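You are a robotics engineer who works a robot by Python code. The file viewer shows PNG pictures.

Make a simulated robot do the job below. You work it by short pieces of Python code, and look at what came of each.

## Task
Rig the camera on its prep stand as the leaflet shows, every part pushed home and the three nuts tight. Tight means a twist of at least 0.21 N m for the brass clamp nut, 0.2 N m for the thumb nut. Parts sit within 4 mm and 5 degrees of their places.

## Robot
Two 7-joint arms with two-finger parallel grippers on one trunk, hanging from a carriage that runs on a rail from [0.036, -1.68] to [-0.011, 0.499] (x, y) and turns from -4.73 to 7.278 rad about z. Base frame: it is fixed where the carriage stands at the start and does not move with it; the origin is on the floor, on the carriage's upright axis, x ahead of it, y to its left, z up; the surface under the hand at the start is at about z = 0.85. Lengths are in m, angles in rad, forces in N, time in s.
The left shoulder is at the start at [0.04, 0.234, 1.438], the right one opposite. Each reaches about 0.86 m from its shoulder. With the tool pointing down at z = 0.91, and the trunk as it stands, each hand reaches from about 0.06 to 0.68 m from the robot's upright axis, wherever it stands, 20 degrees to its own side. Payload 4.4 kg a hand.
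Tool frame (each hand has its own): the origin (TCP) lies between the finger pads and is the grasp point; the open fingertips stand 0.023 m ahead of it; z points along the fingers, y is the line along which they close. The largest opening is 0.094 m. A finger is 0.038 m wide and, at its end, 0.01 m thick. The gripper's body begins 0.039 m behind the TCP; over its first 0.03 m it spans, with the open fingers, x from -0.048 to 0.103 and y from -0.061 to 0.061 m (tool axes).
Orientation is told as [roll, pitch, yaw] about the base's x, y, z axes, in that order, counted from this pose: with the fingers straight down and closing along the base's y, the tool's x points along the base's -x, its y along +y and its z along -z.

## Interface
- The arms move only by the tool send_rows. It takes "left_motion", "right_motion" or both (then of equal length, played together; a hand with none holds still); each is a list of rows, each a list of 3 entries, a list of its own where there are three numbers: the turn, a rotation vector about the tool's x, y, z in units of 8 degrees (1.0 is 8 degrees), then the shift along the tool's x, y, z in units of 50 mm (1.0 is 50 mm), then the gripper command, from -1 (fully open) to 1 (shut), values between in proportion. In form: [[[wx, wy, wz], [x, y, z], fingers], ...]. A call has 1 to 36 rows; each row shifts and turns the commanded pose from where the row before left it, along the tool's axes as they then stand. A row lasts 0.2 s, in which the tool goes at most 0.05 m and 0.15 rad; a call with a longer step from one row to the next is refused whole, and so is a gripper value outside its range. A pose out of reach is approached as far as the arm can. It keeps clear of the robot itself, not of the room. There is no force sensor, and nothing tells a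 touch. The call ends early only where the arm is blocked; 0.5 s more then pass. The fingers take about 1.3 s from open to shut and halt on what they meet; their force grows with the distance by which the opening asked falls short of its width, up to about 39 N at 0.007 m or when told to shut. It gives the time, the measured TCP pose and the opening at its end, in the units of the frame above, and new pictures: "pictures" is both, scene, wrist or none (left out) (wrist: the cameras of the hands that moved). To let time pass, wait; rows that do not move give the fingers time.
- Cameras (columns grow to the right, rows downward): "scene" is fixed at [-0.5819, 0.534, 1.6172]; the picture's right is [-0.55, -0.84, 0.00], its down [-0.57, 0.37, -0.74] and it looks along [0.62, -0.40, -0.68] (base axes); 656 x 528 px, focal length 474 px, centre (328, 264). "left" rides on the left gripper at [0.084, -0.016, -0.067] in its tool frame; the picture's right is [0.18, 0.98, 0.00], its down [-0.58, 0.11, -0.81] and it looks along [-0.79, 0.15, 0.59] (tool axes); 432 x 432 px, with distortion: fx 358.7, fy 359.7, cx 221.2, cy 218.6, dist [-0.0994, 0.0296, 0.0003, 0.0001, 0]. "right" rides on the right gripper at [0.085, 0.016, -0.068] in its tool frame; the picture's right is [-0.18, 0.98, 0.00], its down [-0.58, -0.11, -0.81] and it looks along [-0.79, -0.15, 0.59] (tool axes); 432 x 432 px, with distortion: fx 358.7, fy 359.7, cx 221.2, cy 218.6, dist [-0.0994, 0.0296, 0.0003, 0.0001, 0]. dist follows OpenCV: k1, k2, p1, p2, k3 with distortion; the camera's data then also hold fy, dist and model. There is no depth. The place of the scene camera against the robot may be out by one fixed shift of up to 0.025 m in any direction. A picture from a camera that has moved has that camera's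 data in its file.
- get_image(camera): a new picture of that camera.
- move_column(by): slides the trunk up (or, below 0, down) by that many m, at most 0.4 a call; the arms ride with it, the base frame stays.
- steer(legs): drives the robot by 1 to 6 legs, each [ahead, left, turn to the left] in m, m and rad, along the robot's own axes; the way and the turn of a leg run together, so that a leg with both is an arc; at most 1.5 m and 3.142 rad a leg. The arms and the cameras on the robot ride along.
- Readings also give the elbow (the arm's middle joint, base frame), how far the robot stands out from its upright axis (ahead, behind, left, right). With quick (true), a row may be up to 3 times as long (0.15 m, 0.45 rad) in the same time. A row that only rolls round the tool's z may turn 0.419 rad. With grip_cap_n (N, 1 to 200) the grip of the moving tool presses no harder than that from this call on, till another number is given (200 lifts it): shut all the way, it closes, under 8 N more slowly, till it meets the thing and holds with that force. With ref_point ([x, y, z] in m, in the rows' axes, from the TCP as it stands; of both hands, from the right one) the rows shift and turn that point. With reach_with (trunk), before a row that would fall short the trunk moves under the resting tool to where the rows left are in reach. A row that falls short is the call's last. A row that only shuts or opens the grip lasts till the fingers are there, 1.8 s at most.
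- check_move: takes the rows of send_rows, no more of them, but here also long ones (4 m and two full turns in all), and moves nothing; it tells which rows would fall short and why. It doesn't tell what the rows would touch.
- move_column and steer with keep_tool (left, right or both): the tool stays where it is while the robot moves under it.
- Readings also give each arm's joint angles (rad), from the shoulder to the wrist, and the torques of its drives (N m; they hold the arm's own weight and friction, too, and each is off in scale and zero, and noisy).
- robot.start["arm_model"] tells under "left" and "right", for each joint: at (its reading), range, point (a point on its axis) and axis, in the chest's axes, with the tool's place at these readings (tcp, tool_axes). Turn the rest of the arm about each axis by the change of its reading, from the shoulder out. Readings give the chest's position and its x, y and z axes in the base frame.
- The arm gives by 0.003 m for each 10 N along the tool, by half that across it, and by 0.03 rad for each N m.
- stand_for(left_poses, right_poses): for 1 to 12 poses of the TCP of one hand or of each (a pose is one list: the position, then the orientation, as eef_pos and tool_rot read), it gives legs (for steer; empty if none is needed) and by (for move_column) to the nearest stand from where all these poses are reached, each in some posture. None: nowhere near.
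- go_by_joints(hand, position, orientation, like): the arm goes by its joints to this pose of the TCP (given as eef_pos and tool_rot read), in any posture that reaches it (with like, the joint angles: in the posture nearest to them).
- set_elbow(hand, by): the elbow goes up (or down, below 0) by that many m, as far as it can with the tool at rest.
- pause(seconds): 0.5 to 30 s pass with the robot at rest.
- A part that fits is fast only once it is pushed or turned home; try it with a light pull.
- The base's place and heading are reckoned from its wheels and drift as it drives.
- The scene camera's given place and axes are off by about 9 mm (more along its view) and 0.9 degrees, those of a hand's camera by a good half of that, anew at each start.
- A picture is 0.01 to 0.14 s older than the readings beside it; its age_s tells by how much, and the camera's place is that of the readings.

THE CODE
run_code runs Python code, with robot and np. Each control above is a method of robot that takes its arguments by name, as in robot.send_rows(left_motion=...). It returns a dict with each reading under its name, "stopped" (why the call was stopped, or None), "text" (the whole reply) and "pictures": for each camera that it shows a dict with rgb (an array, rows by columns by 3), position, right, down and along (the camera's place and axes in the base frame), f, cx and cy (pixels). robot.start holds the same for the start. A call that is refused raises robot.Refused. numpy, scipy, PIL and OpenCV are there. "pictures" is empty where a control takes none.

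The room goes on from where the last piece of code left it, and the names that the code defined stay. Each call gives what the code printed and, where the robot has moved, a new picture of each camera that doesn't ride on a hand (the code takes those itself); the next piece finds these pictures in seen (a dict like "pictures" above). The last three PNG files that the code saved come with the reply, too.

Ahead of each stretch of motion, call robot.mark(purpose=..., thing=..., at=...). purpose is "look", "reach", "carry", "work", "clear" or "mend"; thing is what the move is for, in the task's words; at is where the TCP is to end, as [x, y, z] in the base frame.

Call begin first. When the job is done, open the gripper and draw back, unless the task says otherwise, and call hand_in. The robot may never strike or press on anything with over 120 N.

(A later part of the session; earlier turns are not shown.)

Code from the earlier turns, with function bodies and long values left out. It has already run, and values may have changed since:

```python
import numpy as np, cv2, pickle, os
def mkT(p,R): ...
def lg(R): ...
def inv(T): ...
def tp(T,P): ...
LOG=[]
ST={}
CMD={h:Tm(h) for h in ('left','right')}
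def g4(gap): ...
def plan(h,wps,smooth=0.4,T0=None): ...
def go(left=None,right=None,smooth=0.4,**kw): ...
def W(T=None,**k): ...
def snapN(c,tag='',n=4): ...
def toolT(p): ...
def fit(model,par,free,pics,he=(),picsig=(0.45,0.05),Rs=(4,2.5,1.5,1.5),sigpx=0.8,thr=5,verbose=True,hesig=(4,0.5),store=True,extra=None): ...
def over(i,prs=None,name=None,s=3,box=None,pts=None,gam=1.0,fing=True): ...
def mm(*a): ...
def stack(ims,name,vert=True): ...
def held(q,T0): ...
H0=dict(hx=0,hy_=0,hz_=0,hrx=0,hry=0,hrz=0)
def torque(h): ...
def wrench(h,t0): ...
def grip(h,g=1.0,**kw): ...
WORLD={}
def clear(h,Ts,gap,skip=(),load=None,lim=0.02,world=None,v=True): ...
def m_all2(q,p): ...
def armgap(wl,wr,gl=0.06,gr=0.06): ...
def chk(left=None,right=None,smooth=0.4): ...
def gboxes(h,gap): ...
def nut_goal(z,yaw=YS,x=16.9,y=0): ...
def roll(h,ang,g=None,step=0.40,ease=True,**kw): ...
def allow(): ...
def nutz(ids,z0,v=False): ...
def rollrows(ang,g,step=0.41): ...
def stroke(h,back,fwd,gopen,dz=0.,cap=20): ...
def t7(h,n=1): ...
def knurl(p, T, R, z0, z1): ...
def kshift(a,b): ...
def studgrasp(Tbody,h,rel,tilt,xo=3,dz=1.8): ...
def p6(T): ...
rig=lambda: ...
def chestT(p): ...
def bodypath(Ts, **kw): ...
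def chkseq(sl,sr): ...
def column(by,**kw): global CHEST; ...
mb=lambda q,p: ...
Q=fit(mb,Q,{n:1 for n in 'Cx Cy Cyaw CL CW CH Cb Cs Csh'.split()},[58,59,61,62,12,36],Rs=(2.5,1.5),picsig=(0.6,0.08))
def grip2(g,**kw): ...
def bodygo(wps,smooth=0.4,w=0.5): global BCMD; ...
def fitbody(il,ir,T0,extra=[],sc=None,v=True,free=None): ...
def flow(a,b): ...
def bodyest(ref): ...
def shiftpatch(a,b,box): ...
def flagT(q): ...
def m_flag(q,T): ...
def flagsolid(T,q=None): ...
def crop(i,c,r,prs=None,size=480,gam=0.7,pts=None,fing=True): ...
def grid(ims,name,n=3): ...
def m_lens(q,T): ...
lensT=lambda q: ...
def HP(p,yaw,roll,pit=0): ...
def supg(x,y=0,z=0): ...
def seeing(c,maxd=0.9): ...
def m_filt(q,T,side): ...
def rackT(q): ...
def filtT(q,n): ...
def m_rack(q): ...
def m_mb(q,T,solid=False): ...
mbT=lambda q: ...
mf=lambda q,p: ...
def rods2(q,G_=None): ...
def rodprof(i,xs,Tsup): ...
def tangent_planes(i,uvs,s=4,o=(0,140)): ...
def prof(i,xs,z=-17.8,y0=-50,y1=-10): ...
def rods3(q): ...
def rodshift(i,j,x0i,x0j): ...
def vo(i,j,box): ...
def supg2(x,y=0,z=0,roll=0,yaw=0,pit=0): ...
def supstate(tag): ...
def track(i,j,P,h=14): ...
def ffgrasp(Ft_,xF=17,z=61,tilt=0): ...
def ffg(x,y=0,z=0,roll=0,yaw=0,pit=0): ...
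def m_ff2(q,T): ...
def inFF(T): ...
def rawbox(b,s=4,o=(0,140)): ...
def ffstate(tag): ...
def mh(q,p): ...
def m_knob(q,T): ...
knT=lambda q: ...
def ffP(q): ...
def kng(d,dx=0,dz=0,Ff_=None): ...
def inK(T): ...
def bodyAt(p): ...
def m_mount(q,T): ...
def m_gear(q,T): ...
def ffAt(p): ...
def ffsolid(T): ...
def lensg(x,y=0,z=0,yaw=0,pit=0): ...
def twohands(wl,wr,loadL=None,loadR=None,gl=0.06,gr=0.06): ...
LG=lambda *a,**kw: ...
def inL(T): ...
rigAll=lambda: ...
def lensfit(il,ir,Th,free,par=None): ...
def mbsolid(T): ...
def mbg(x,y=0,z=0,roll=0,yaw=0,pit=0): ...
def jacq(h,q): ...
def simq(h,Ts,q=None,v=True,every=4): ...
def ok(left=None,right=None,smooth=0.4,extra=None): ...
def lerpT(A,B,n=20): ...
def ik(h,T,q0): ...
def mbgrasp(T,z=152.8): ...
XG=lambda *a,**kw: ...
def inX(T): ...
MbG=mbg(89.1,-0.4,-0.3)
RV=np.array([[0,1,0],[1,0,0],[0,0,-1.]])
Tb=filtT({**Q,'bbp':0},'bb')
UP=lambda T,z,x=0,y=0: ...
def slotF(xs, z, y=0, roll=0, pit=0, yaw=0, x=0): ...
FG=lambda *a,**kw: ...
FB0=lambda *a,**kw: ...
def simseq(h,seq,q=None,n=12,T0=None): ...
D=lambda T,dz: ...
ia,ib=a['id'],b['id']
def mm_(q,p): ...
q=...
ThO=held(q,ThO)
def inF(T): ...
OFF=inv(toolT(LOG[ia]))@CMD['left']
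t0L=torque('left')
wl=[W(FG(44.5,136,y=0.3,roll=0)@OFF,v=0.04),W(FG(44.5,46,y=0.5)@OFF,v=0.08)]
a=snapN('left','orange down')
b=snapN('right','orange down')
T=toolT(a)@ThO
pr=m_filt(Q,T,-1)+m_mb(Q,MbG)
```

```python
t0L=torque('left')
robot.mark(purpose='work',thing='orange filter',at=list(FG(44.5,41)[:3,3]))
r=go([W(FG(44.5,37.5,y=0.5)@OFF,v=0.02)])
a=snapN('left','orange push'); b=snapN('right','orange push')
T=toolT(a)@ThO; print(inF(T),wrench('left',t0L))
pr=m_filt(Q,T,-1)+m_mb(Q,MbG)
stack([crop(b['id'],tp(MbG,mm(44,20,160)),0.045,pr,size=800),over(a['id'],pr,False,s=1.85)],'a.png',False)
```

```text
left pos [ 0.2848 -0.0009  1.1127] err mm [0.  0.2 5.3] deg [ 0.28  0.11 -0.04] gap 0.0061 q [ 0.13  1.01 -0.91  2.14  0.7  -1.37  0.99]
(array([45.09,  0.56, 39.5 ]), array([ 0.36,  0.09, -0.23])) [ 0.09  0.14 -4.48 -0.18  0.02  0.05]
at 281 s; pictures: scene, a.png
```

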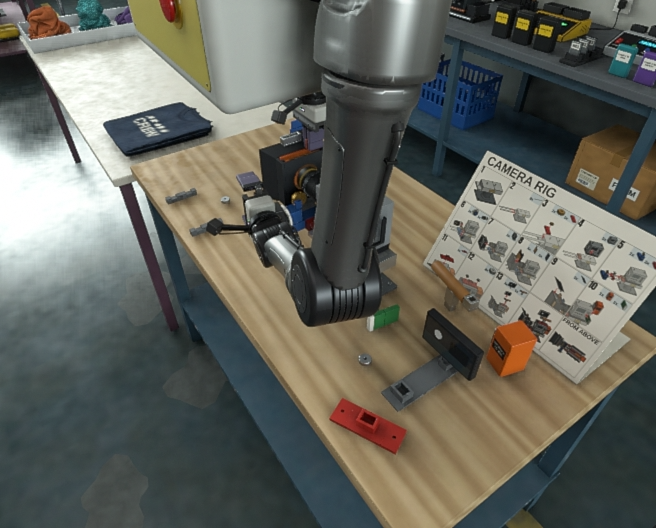

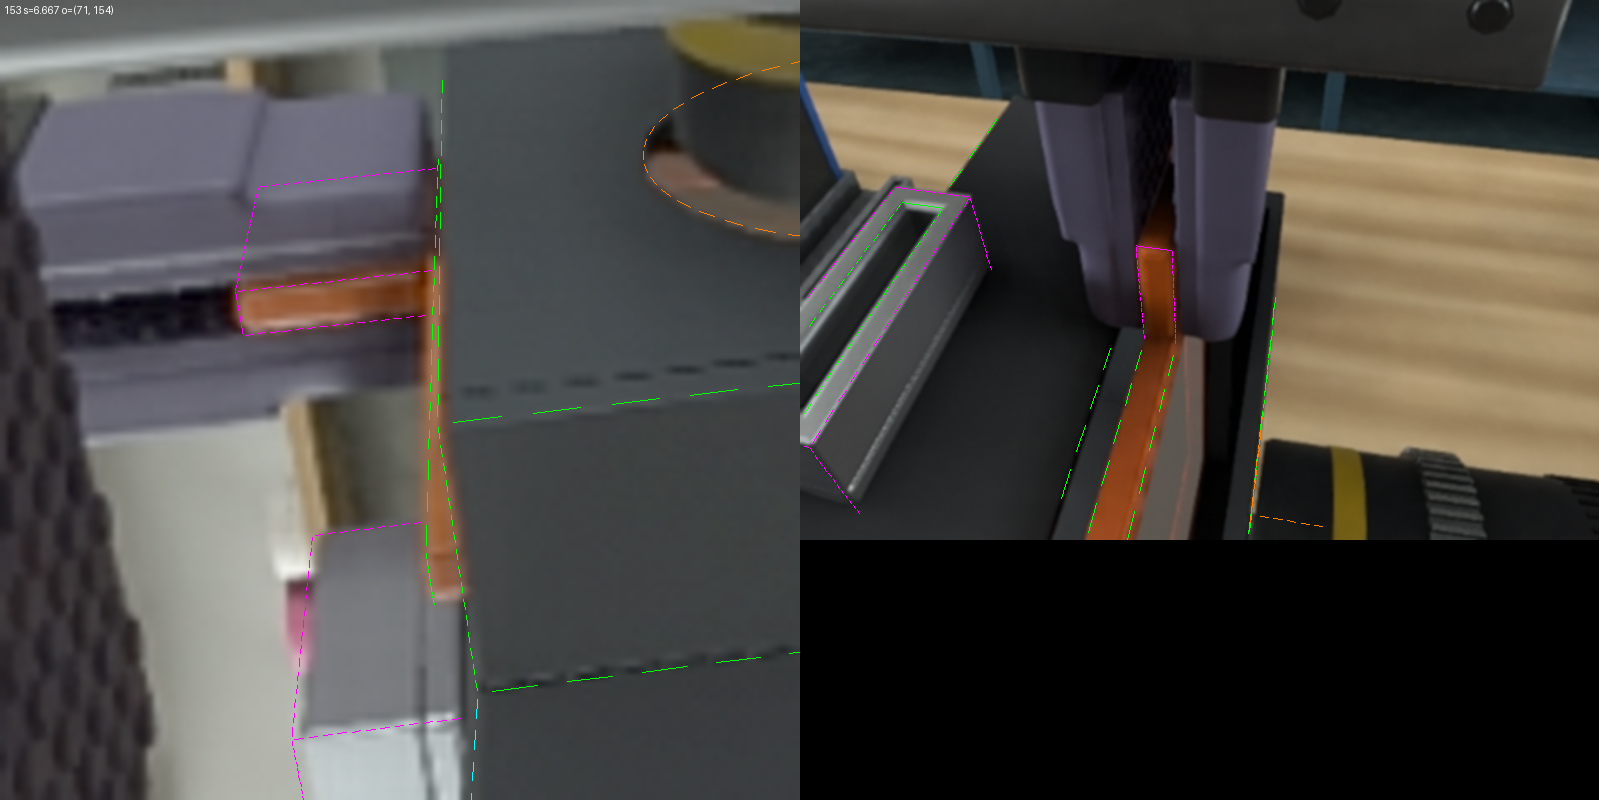

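```python
print({n:round(Q[n],1) for n in Q if n.startswith('x')})
r=go([W(FG(44.5,35,y=0.5)@OFF,v=0.02)])
a=snapN('left','orange push2'); b=snapN('right','orange push2')
T=toolT(a)@ThO; print(inF(T),wrench('left',t0L))
pr=m_filt(Q,T,-1)+m_mb(Q,MbG)
stack([crop(b['id']-2,tp(MbG,mm(44,20,160)),0.045,None,size=800),crop(b['id'],tp(MbG,mm(44,20,160)),0.045,None,size=800)],'a.png',False)
```

```text
{'xfL': 73.8, 'xfW': 88.0, 'xfH': 24.3, 'xs0': 25.2, 'xs1': 54.7, 'xsW': 127.2, 'xsb': 36.8, 'xst': 154.1, 'xk0': 82.2, 'xk1': 98.0, 'xkW': 49.4, 'xkt': 178.6, 'xh1': 99.7, 'xhW': 164.0, 'xhb': 25.3, 'xht': 162.8, 'xhz': 12.2, 'xoz': 97.1, 'xor': 33.3, 'xkw': 3.7}
left pos [ 0.2845 -0.0013  1.1126] err mm [-0.3 -0.2  7.7] deg [ 0.39 -0.01  0.02] gap 0.0061 q [ 0.14  1.01 -0.91  2.14  0.7  -1.37  0.99]
(array([45.02,  0.4 , 39.44]), array([ 0.47, -0.03, -0.2 ])) [ -1.89  -1.57 -12.57  -0.03  -0.26  -0.02]
at 282 s; pictures: scene, a.png
```

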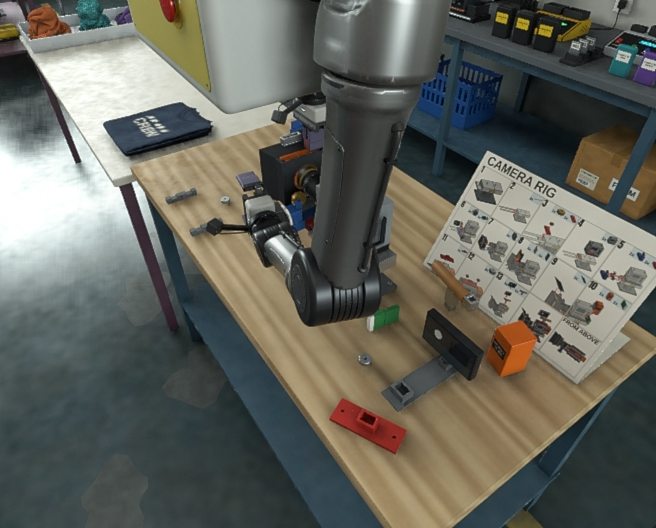

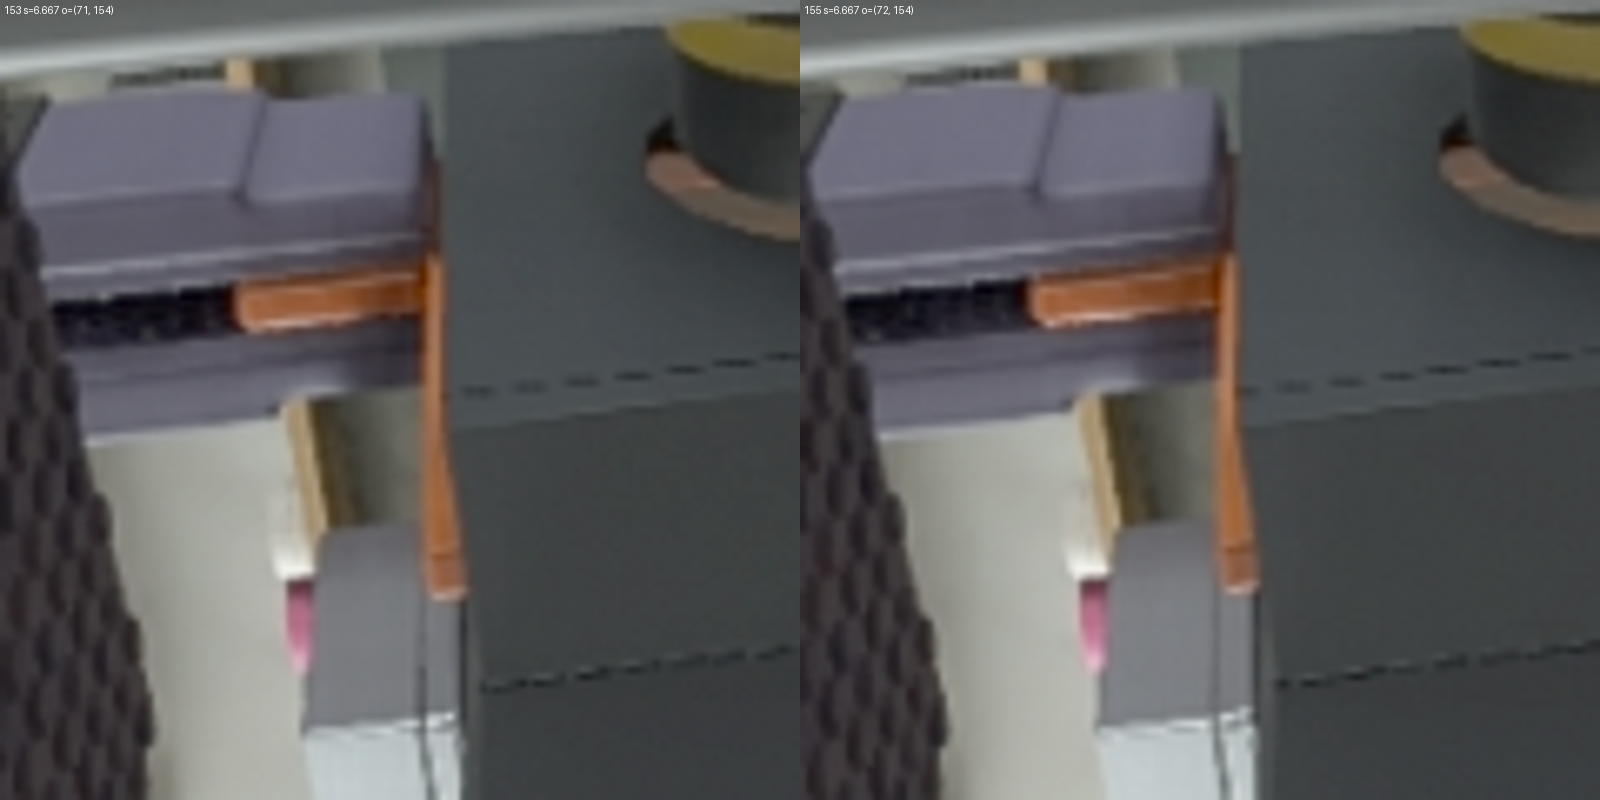

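```python
OrG=slotF(44.5,40); WORLD['orange']=m_filt(Q,OrG,-1)[:2]
Trel=FG(44.5,39.7,y=0.5)@OFF
robot.mark(purpose='clear',thing='orange filter',at=list(UP(Trel,0.05)[:3,3]))
r=go([W(Trel,t=0.2),W(Trel,g=g4(0.02),t=0.4)])
Gb=Tb@mkT(mm(0,29,144),RV)
wl=[W(UP(Trel,0.03),v=0.12),W(UP(Trel,0.05,0.04,-0.03),v=0.2),W(UP(Gb,0.11,-0.04,0.02),g=g4(0.028),v=0.235),W(UP(Gb,0.04),v=0.2)]
o=ok(wl,extra=[Gb]); print(o)
c=clear('left',[T for T,g in plan('left',wl)],0.02,lim=0.03)
if o[0]:
    robot.mark(purpose='reach',thing='blue filter',at=list(Gb[:3,3]))
    r=go(wl); a=snapN('left','blue pre')
    pr=m_filt(Q,filtT(Q,'bb'),1)+m_rack(Q)
    stack([over(a['id'],pr,False,s=2.2),over(a['id'],None,False,s=2.2)],'a.png',False)
```

```text
left pos [ 0.2841 -0.0003  1.1115] err mm [-0.7  0.8  1.9] deg [-0.07  0.27 -0.1 ] gap 0.0196 q [ 0.13  1.01 -0.91  2.14  0.69 -1.36  0.99]
(True, 'every row is in reach')
  clear: tip-/orange 2.8, tip+/matte 3.1, fin-/orange 6.0, tip-/matte 6.5, tip+/orange 8.1, fin+/orange 8.2, fin+/matte 12.6, tip-/blue 20.4, tip+/blue 20.7
left pos [ 0.6022 -0.1403  1.0405] err mm [-1.2 -1.4  5.2] deg [0.05 0.12 0.14] gap 0.0279 q [ 0.4   0.96 -0.74  0.94  1.22 -1.05 -0.16]
at 286 s; pictures: scene, a.png
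```

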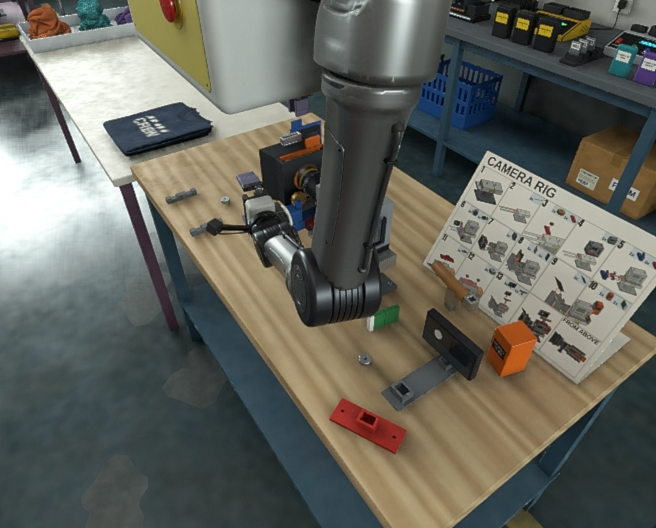

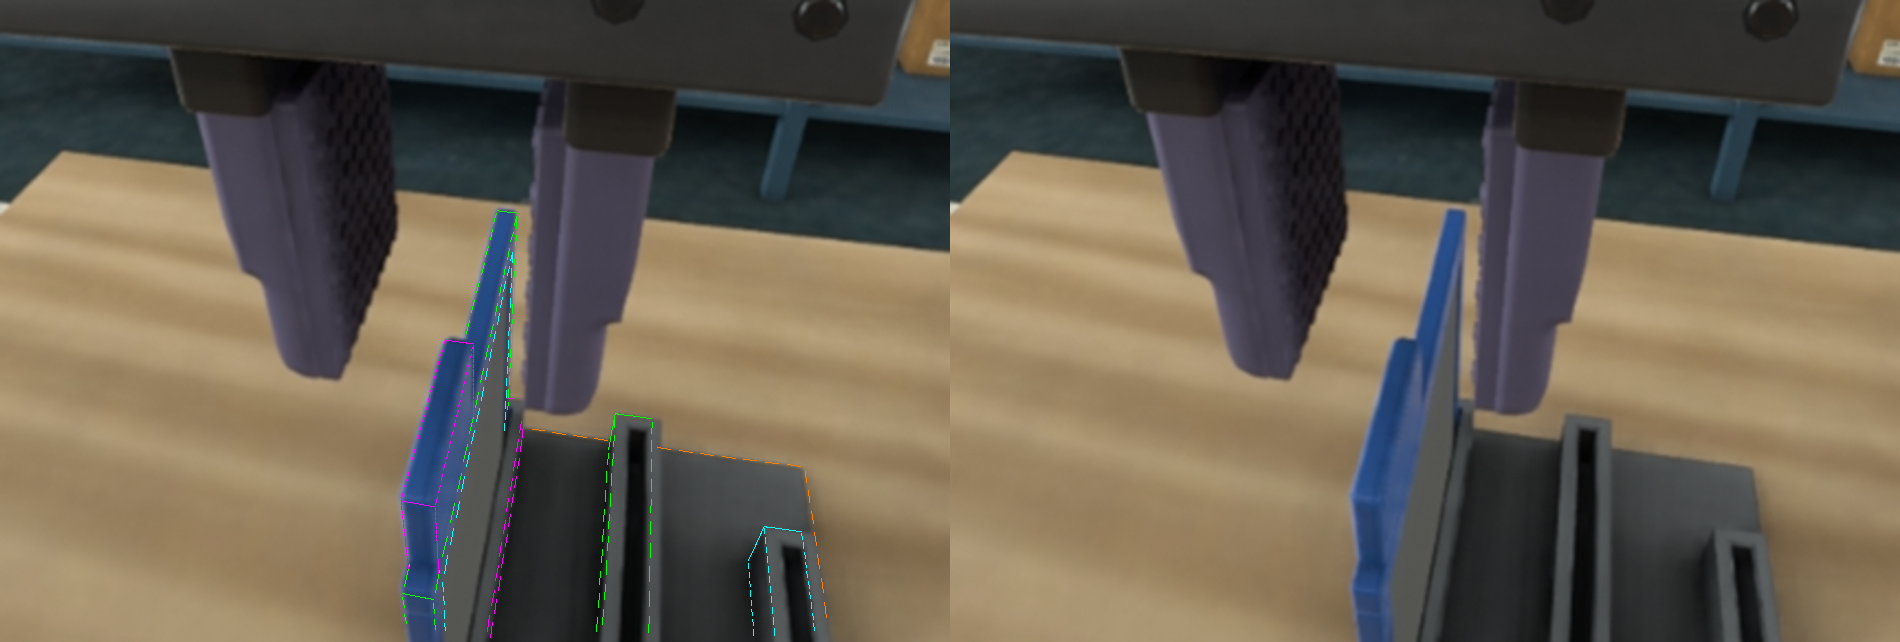

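```python
OFF=inv(toolT(a))@CMD['left']
r=go([W(Gb@OFF,v=0.1)]); r=grip('left',1.0)
a=snapN('left','blue grip'); ibb=a['id']
ThB=inv(toolT(a))@Tb; print(np.round(ThB[:3,3]*1e3,1),np.round(np.degrees(lg(ThB[:3,:3]@RV)),2))
ThB[1,3]=0
FB=lambda *a,**kw: slotF(*a,**kw)@inv(ThB)
pr=m_filt(Q,toolT(a)@ThB,1)+m_rack(Q)
stack([over(a['id'],pr,False,s=2.2),over(a['id'],None,False,s=2.2)],'a.png',False)
print(ST['trunk travel left (down, up)'])
```

```text
left pos [ 0.6027 -0.1387  0.9926] err mm [-2.7 -1.3  1.9] deg [-0.01  0.05  0.17] gap 0.0279 q [ 0.44  0.83 -0.74  0.69  1.22 -0.98 -0.3 ]
left gap 0.0056
[-30.    0.6 141.2] [-0.   -0.05  0.09]
[-0.716, 0.054]
at 288 s; pictures: scene, a.png
```

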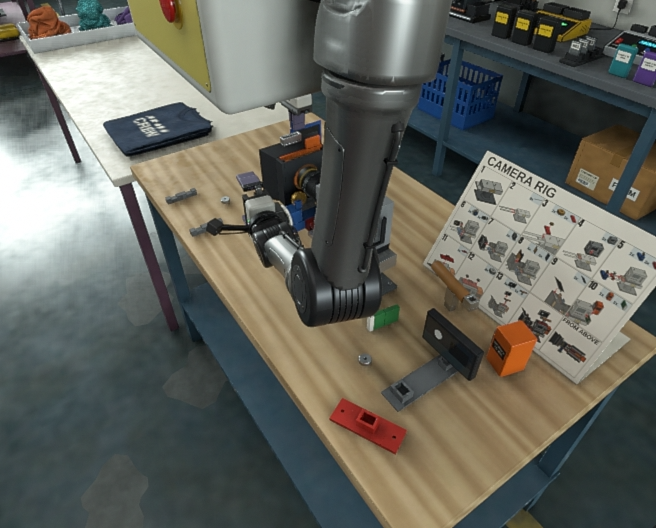

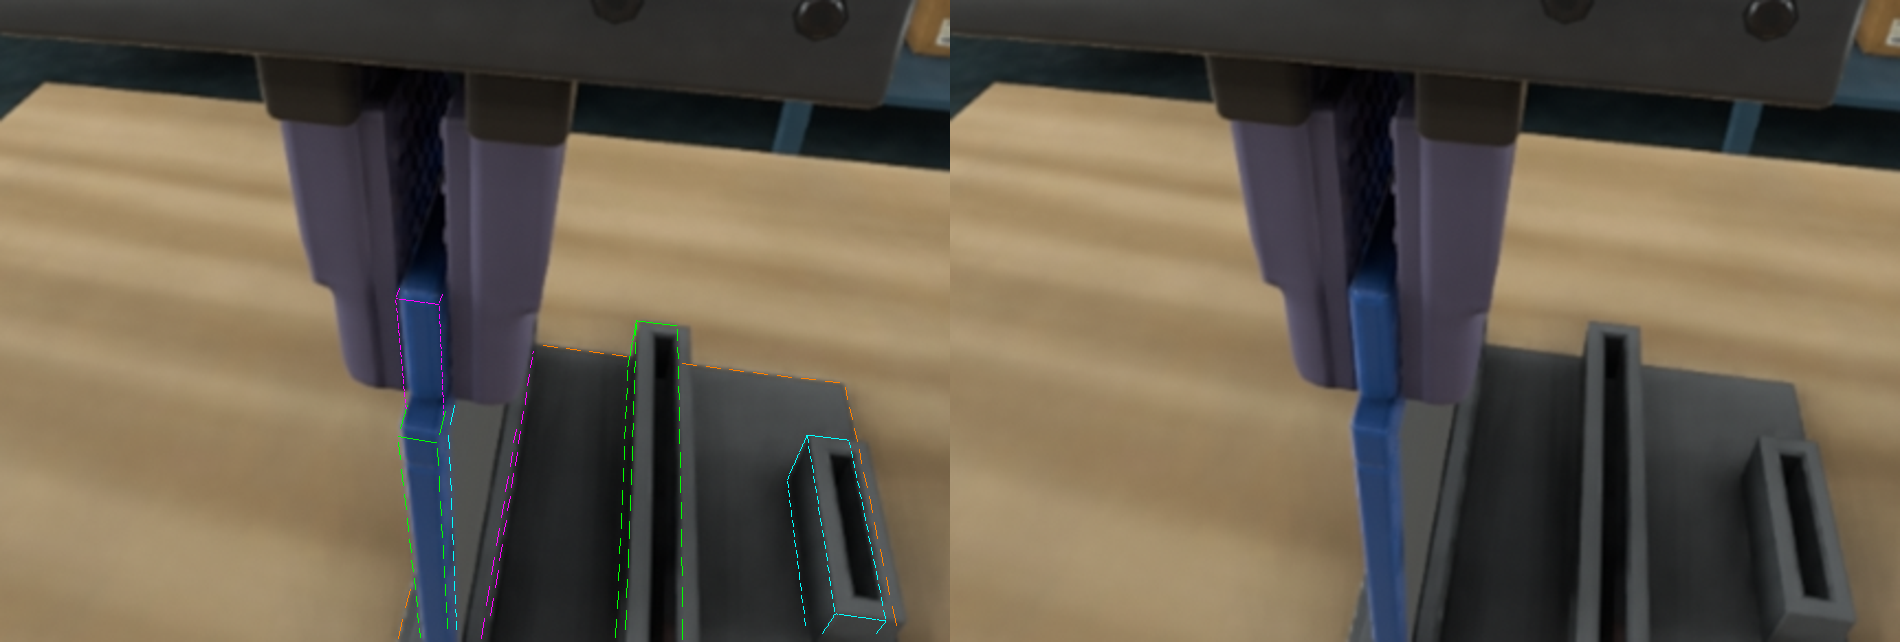

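```python
ThB=ThB@mkT(mm(0,0,1),np.eye(3))
ldB=m_filt(Q,ThB,1)[:2]
robot.mark(purpose='carry',thing='blue filter',at=list(FB(31.9,40)[:3,3]))
r=column(0.05)
T1=CMD['left']
wl=[W(UP(T1,0.07,-0.05,-0.01),v=0.2),W(FB(140,178,y=-190),v=0.23),W(FB(30,174,y=-150,roll=1),v=0.2),W(FB(20,168,y=-60,roll=2),v=0.2),W(FB(25,164,y=-5,roll=3),v=0.12),W(FB(31,162,y=2,roll=3),v=0.05)]
o=ok(wl); print(o)
Ts=[T for T,g in plan('left',wl)]
c=clear('left',Ts,0.006,lim=0.04,load=ldB,skip=('blue',))
for T in Ts[-12:]: print(inF(T@ThB)[0],clear('left',[T],0.006,lim=0.04,load=ldB,skip=('blue',),v=False)[:2])
if o[0] and min(x[0] for x in c)>4:
    r=go(wl); a=snapN('left','blue stage'); b=snapN('right','blue stage')
    T=toolT(a)@ThB; print(inF(T))
    pr=m_filt(Q,T,1)+m_mb(Q,MbG)+m_filt(Q,OrG,-1)[:2]
    stack([over(a['id'],pr,False,s=2.2),over(b['id'],pr,False,s=2.2)],'a.png',False)
```

```text
hands rose 0.049250000000000016 chest 0.048699999999999966 travel 0.05 None
left pos [ 0.602  -0.1373  1.0417] err mm [-3.4  0.1  1. ] deg [-0.01  0.05  0.17] gap 0.0056 q [ 0.46  0.83 -0.79  0.69  1.25 -0.96 -0.3 ]
right pos [0.2158 0.2035 1.1006] err mm [ 0.8 -1.5  0.6] deg [ 0.01 -0.29 -0.17] gap 0.094 q [-0.13  0.04 -1.32  1.24 -0.24  0.41  1.68]
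(True, 'every row is in reach')
  clear: LOAD/matte 5.0, LOAD/orange 7.6, LOAD/filters 34.4, LOAD/lens 37.3
[ 184.23 -197.18  142.64] []
[ 148.67 -190.37  166.78] []
[ 112.48 -179.89  176.55] []
[  75.83 -166.67  175.66] [(33.5, 'LOAD', 'matte')]
[  43.69 -149.72  174.15] [(33.1, 'LOAD', 'matte')]
[  28.14 -123.79  172.26] [(18.9, 'LOAD', 'orange'), (19.8, 'LOAD', 'matte')]
[ 23.02 -85.89 169.72] [(15.5, 'LOAD', 'orange'), (16.3, 'LOAD', 'matte')]
[ 21.45 -53.23 167.48] [(13.1, 'LOAD', 'matte'), (17.1, 'LOAD', 'orange')]
[ 22.93 -27.72 165.65] [(10.0, 'LOAD', 'matte'), (15.6, 'LOAD', 'orange')]
[ 25.75 -10.   164.03] [(7.3, 'LOAD', 'matte'), (12.8, 'LOAD', 'orange')]
[ 29.35   0.07 162.55] [(5.5, 'LOAD', 'matte'), (9.2, 'LOAD', 'orange')]
[ 31.   2. 162.] [(5.0, 'LOAD', 'matte'), (7.6, 'LOAD', 'orange')]
left pos [0.2639 0.0615 1.2372] err mm [-4.9  2.5  2.5] deg [-0.01 -0.11  0.2 ] gap 0.0056 q [ 0.13  1.12 -0.94  2.45  0.74 -1.52  1.2 ]
(array([ 26.43,   4.33, 164.43]), array([ 2.99, -0.1 ,  0.11]))
at 293 s; pictures: scene, a.png
```

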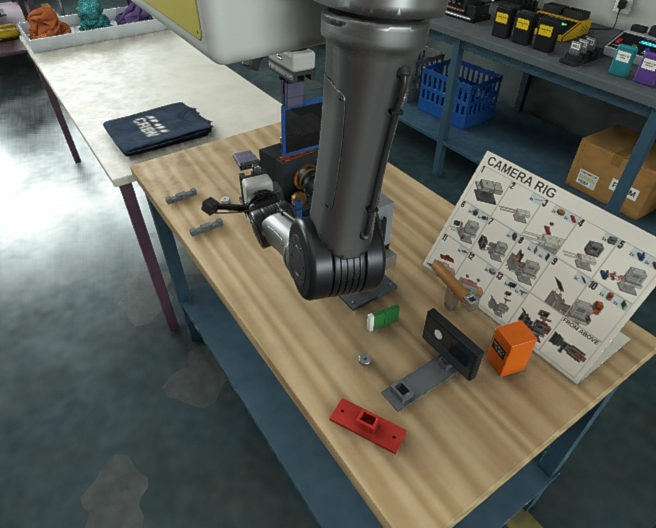

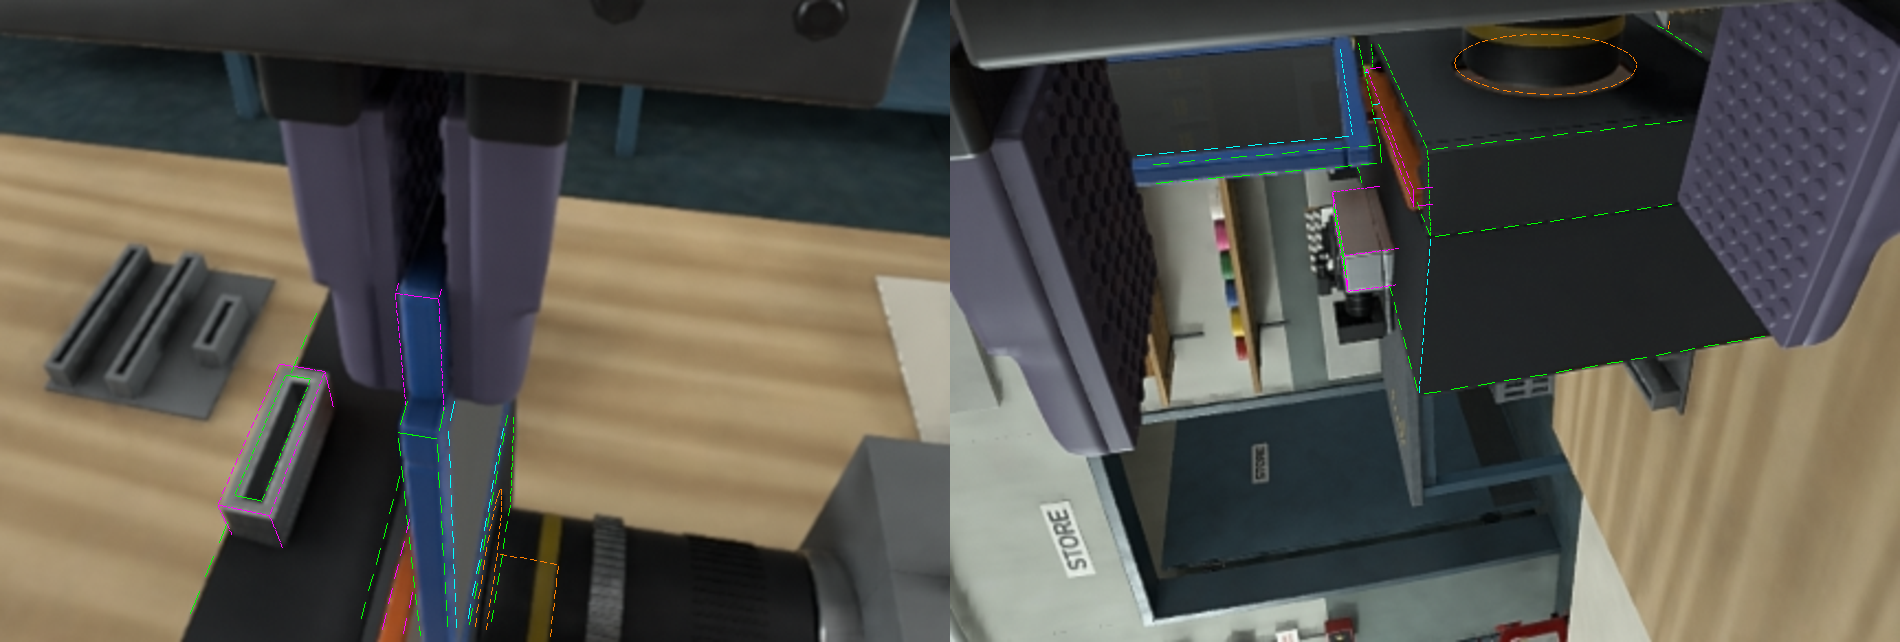

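```python
ia,ib=a['id'],b['id']
def mm_(q,p):
    T=p['all'][ia]@held(q,ThB)
    return m_filt(Q,T,1)+m_mb(Q,MbG)+m_filt(Q,OrG,-1)[:2]
q=fit(mm_,{**H0},dict(hx=1,hy_=0.5,hz_=1,hrx=0.4,hry=0.5,hrz=0.4),[ia,ib],Rs=(3,2,1.5),picsig=(0.7,0.08))
T=toolT(LOG[ia])@held(q,ThB); print(inF(T))
pr=m_filt(Q,T,1)+m_mb(Q,MbG)+m_filt(Q,OrG,-1)[:2]
c=tp(MbG,mm(32,10,154))
grid([crop(ia,c,0.06,pr,size=640),crop(ia,c,0.06,None,size=640,gam=0.45),crop(ib,tp(MbG,mm(34,20,165)),0.05,pr,size=640),crop(ib,tp(MbG,mm(34,20,165)),0.05,None,size=640,gam=0.5)],'a.png',2)
```

```text
hx=-0.35(0.18) hy_=-0.17(0.41) hz_=-0.23(0.51) hrx=0.33(0.19) hry=-0.02(0.09) hrz=-0.33(0.24)
 pic 158 n 313 med 0.43 dpose mm [ 0.54 -0.44  0.19] deg [-0.   -0.04  0.04]
 pic 159 n 382 med 0.35 dpose mm [-0.74  0.2  -0.74] deg [ 0.05  0.01 -0.03]
(array([ 26.71,   3.71, 164.39]), array([ 3.32, -0.15, -0.18]))
at 293 s; pictures: a.png
```

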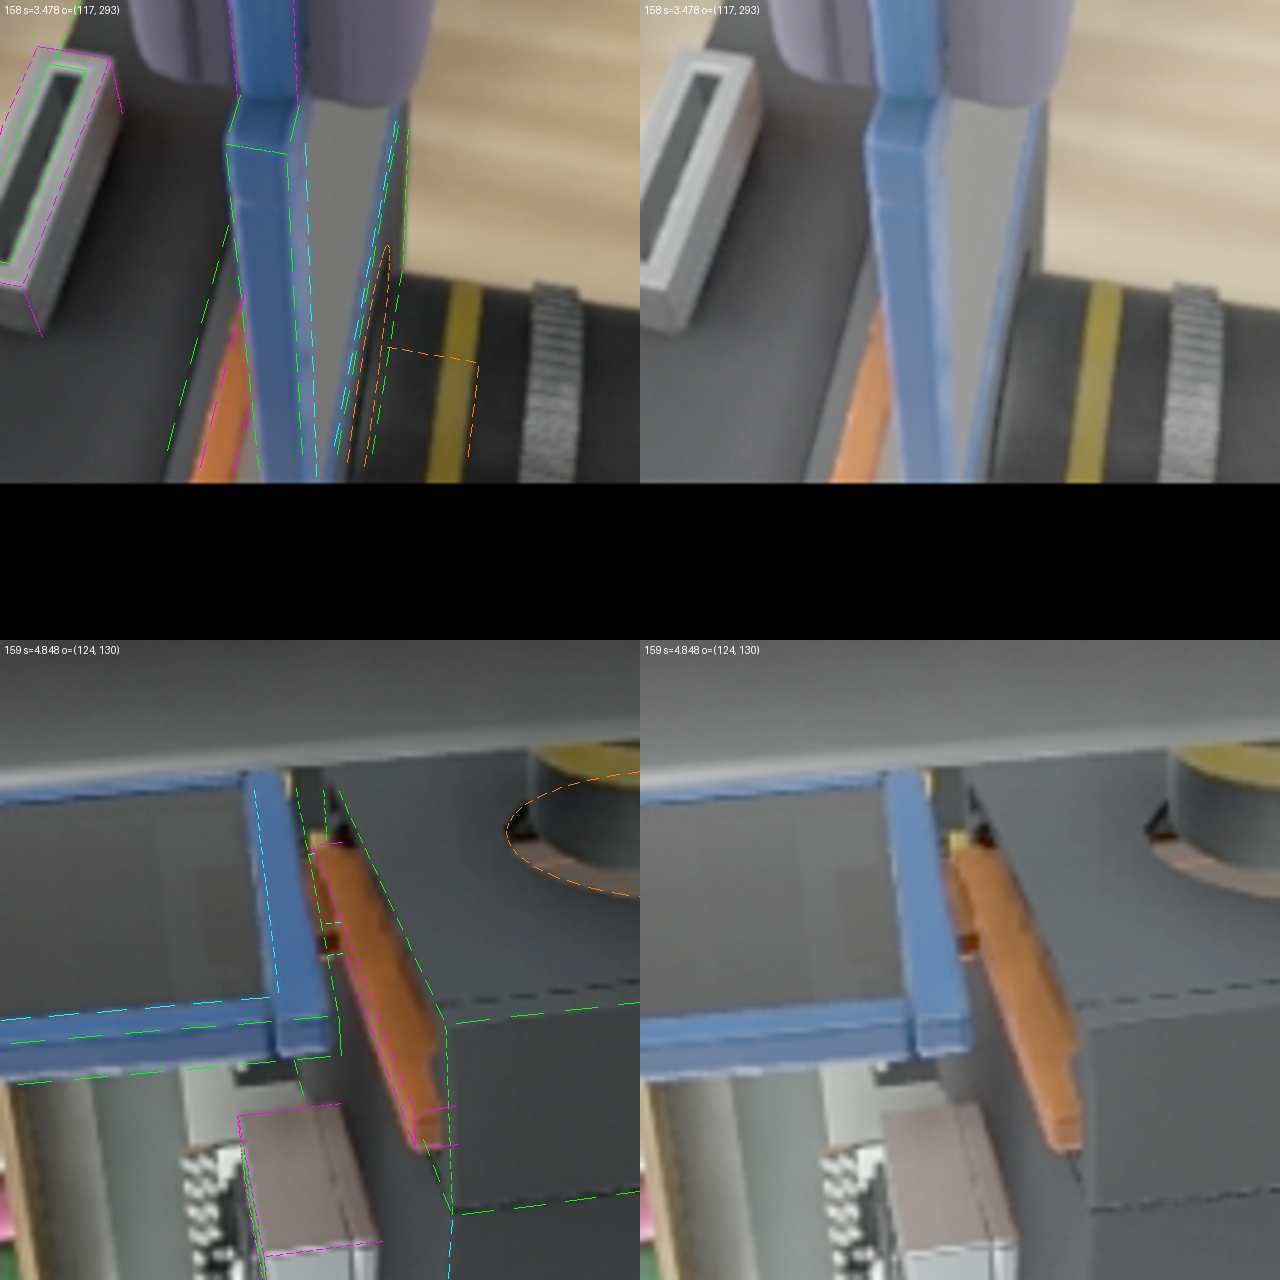

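```python
ThB=held(q,ThB); OFF=inv(toolT(LOG[ia]))@CMD['left']; t0L=torque('left')
X0=32.6
wl=[W(FB(X0,159.5,y=3,roll=3)@OFF,v=0.03),W(FB(X0,151.3,y=3,roll=3)@OFF,v=0.025),W(FB(X0-0.3,151,y=-2,roll=3)@OFF,v=0.02),W(FB(X0-0.5,145.5,y=-2,roll=2)@OFF,v=0.02)]
r=go(wl,smooth=0.2)
a=snapN('left','blue dip'); b=snapN('right','blue dip')
T=toolT(a)@ThB; print(inF(T),wrench('left',t0L))
pr=m_filt(Q,T,1)+m_mb(Q,MbG)
stack([over(a['id'],pr,False,s=2.2),over(b['id'],pr,False,s=2.2)],'a.png',False)
```

```text
left pos [0.2726 0.0563 1.2183] err mm [-1.9 -0.4  3. ] deg [ 0.6   0.5  -0.07] gap 0.0056 q [ 0.11  1.13 -0.94  2.4   0.71 -1.44  1.16]
(array([ 33.06,  -2.59, 145.81]), array([ 2.54,  0.53, -0.23])) [ 4.45  1.15  0.48 -0.46  0.38  0.22]
at 295 s; pictures: scene, a.png
```

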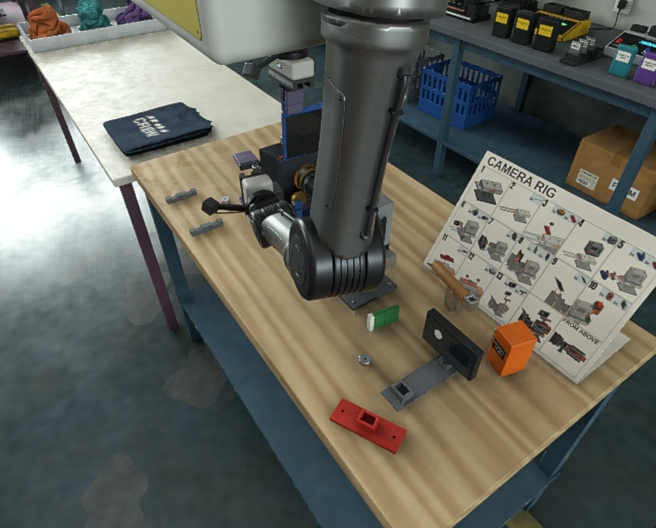

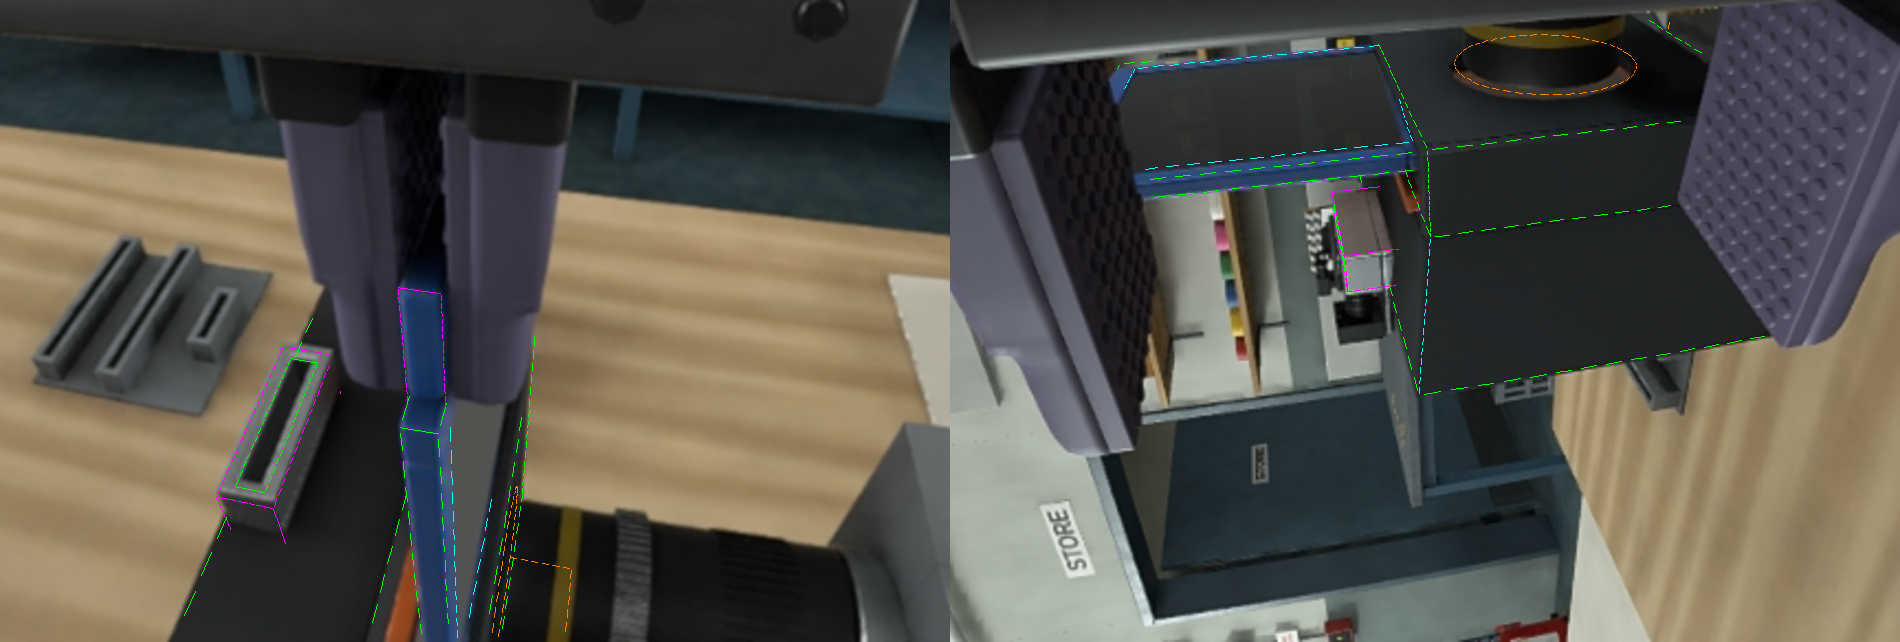

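```python
wl=[W(FB(30.3,138,y=0,roll=0.3)@OFF,v=0.03),W(FB(30.5,46,y=0.3)@OFF,v=0.08),W(FB(30.5,37,y=0.3)@OFF,v=0.025)]
r=go(wl)
a=snapN('left','blue push'); b=snapN('right','blue push')
T=toolT(a)@ThB; print(inF(T),wrench('left',t0L))
pr=m_filt(Q,T,1)+m_mb(Q,MbG)+rigAll()
stack([over(a['id'],pr,False,s=2.2),over(b['id'],pr,False,s=2.2)],'a.png',False)
stack([crop(b['id'],tp(MbG,mm(38,40,158)),0.03,None,size=700,gam=0.5),crop(b['id'],tp(MbG,mm(38,40,158)),0.03,pr,size=700,gam=0.5)],'b.png',False)
```

```text
left pos [0.2711 0.063  1.1119] err mm [-1.6 -0.8  6. ] deg [ 0.33 -0.15 -0.26] gap 0.0056 q [ 0.03  1.   -1.04  2.12  0.5  -1.24  1.11]
(array([32.2 , -1.72, 40.31]), array([ 0.26,  0.02, -0.46])) [ -2.5   -1.93 -14.32  -0.45  -0.41   0.2 ]
at 298 s; pictures: scene, a.png, b.png
```

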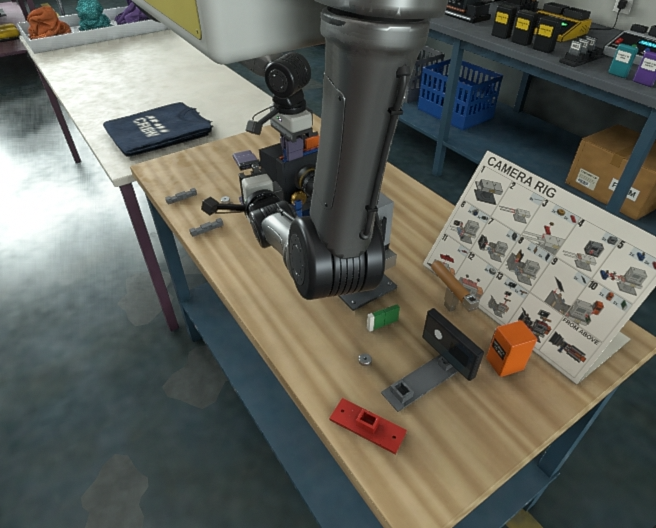

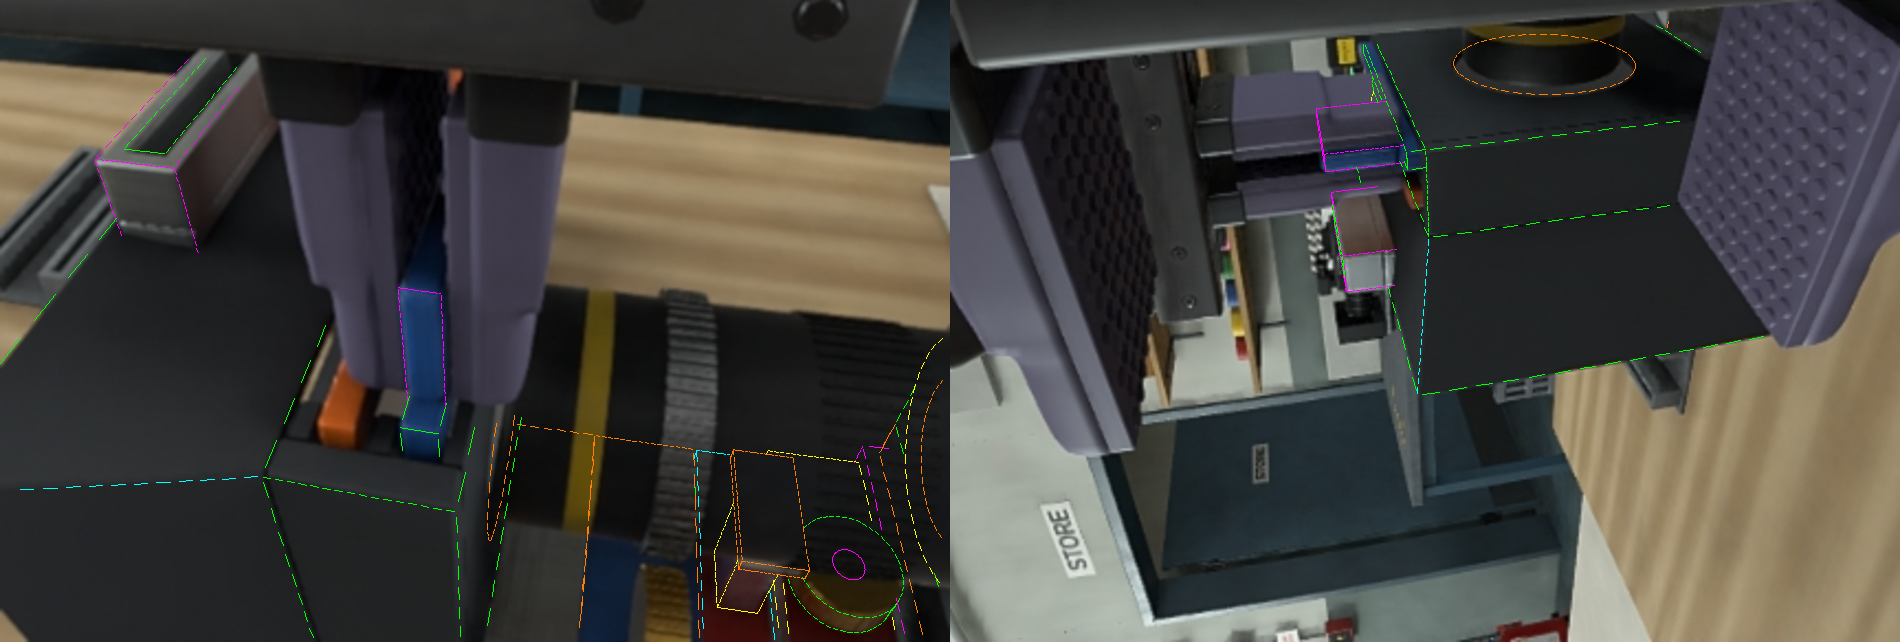

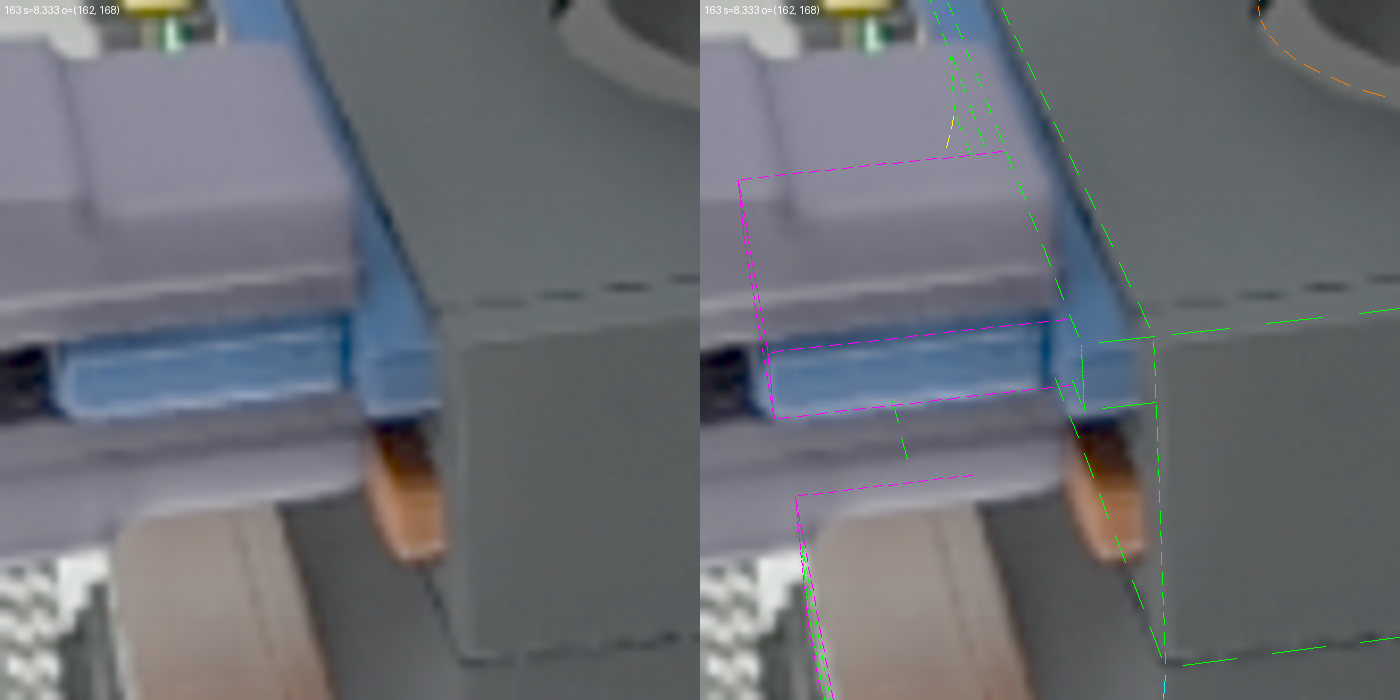

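```python
print({n:round(Q[n],1) for n in Q if n.startswith('L')})
Lt=flagT(Q); c=Lt[:3,3]
print(seeing(c,0.6))
```

```text
{'Lx': 322.0, 'Ly': -169.2, 'Lz': 875.0, 'Lyaw': -24.0, 'Lpit': 43.6, 'La': 21.5, 'Lt': 3.5, 'Lw': 39.5, 'LL': 31.4, 'Lp0': -4.8, 'Lp1': 65.8, 'Lw0': 62.5, 'Lw1': 78.9, 'Lpz': 1.6}
[(3, 0.54), (12, 0.54), (15, 0.54), (17, 0.54), (19, 0.54), (21, 0.54), (23, 0.54), (25, 0.54), (27, 0.55), (29, 0.43), (30, 0.55), (31, 0.42), (32, 0.55), (33, 0.42), (34, 0.55), (59, 0.56), (62, 0.37), (64, 0.35), (66, 0.36), (68, 0.36), (117, 0.52), (119, 0.52), (121, 0.52), (123, 0.52), (125, 0.52), (127, 0.52), (132, 0.51), (133, 0.42), (134, 0.52), (135, 0.41), (136, 0.51), (137, 0.42), (139, 0.42), (144, 0.52), (145, 0.53), (146, 0.5), (148, 0.5), (150, 0.42), (152, 0.41), (154, 0.41), (158, 0.55), (160, 0.53), (162, 0.46)]
at 298 s; pictures: none, as the robot has not moved
```

```python
pr=m_flag(Q,Lt)
ims=[]
for i in [29,33,62,64,68,133,135,137]: ims.append(crop(i,c+[0.01,0,-0.01],0.075,None,size=480,gam=0.6))
grid(ims,'a.png',4)
print([(p['id'],p['cam'],p.get('tag')) for p in LOG if 'leaf' in str(p.get('tag'))])
print([(p['id'],p['cam'][0],p.get('tag')) for p in LOG[:40]])
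```

```text
[(6, 'right', 'leaf1'), (8, 'right', 'leaf2'), (10, 'right', 'leaf3')]
[(0, 's', 'start'), (1, 'l', 'start'), (2, 'r', 'start'), (3, 'l', 'stand'), (4, 'r', 'stand'), (5, 'l', 'standfront'), (6, 'r', 'leaf1'), (7, 'l', 'stand2'), (8, 'r', 'leaf2'), (9, 'l', 'rods'), (10, 'r', 'leaf3'), (11, 'l', 'rodpre'), (12, 'r', 'obs'), (13, 'l', 'rodgrip'), (14, 'l', 'rod1stage'), (15, 'r', 'rod1stage'), (16, 'l', 'rod1mouth'), (17, 'r', 'rod1mouth'), (18, 'l', 'rod1in'), (19, 'r', 'rod1in'), (20, 'l', 'rod2pre'), (21, 'r', 'rod1home'), (22, 'l', 'rod2stage'), (23, 'r', 'rod2stage'), (24, 'l', 'rod2home'), (25, 'r', 'rod2home'), (26, 'l', 'barpre'), (27, 'r', 'obs2'), (28, 'l', 'bargrip'), (29, 'l', 'barstage'), (30, 'r', 'barstage'), (31, 'l', 'barin'), (32, 'r', 'barin'), (33, 'l', 'barrel'), (34, 'r', 'barrel'), (35, 'l', 'nutpre'), (36, 'r', 'nutpre'), (37, 'l', 'nutgrip'), (38, 'l', 'nutup'), (39, 'l', 'nutgrip2')]
at 298 s; pictures: a.png
```

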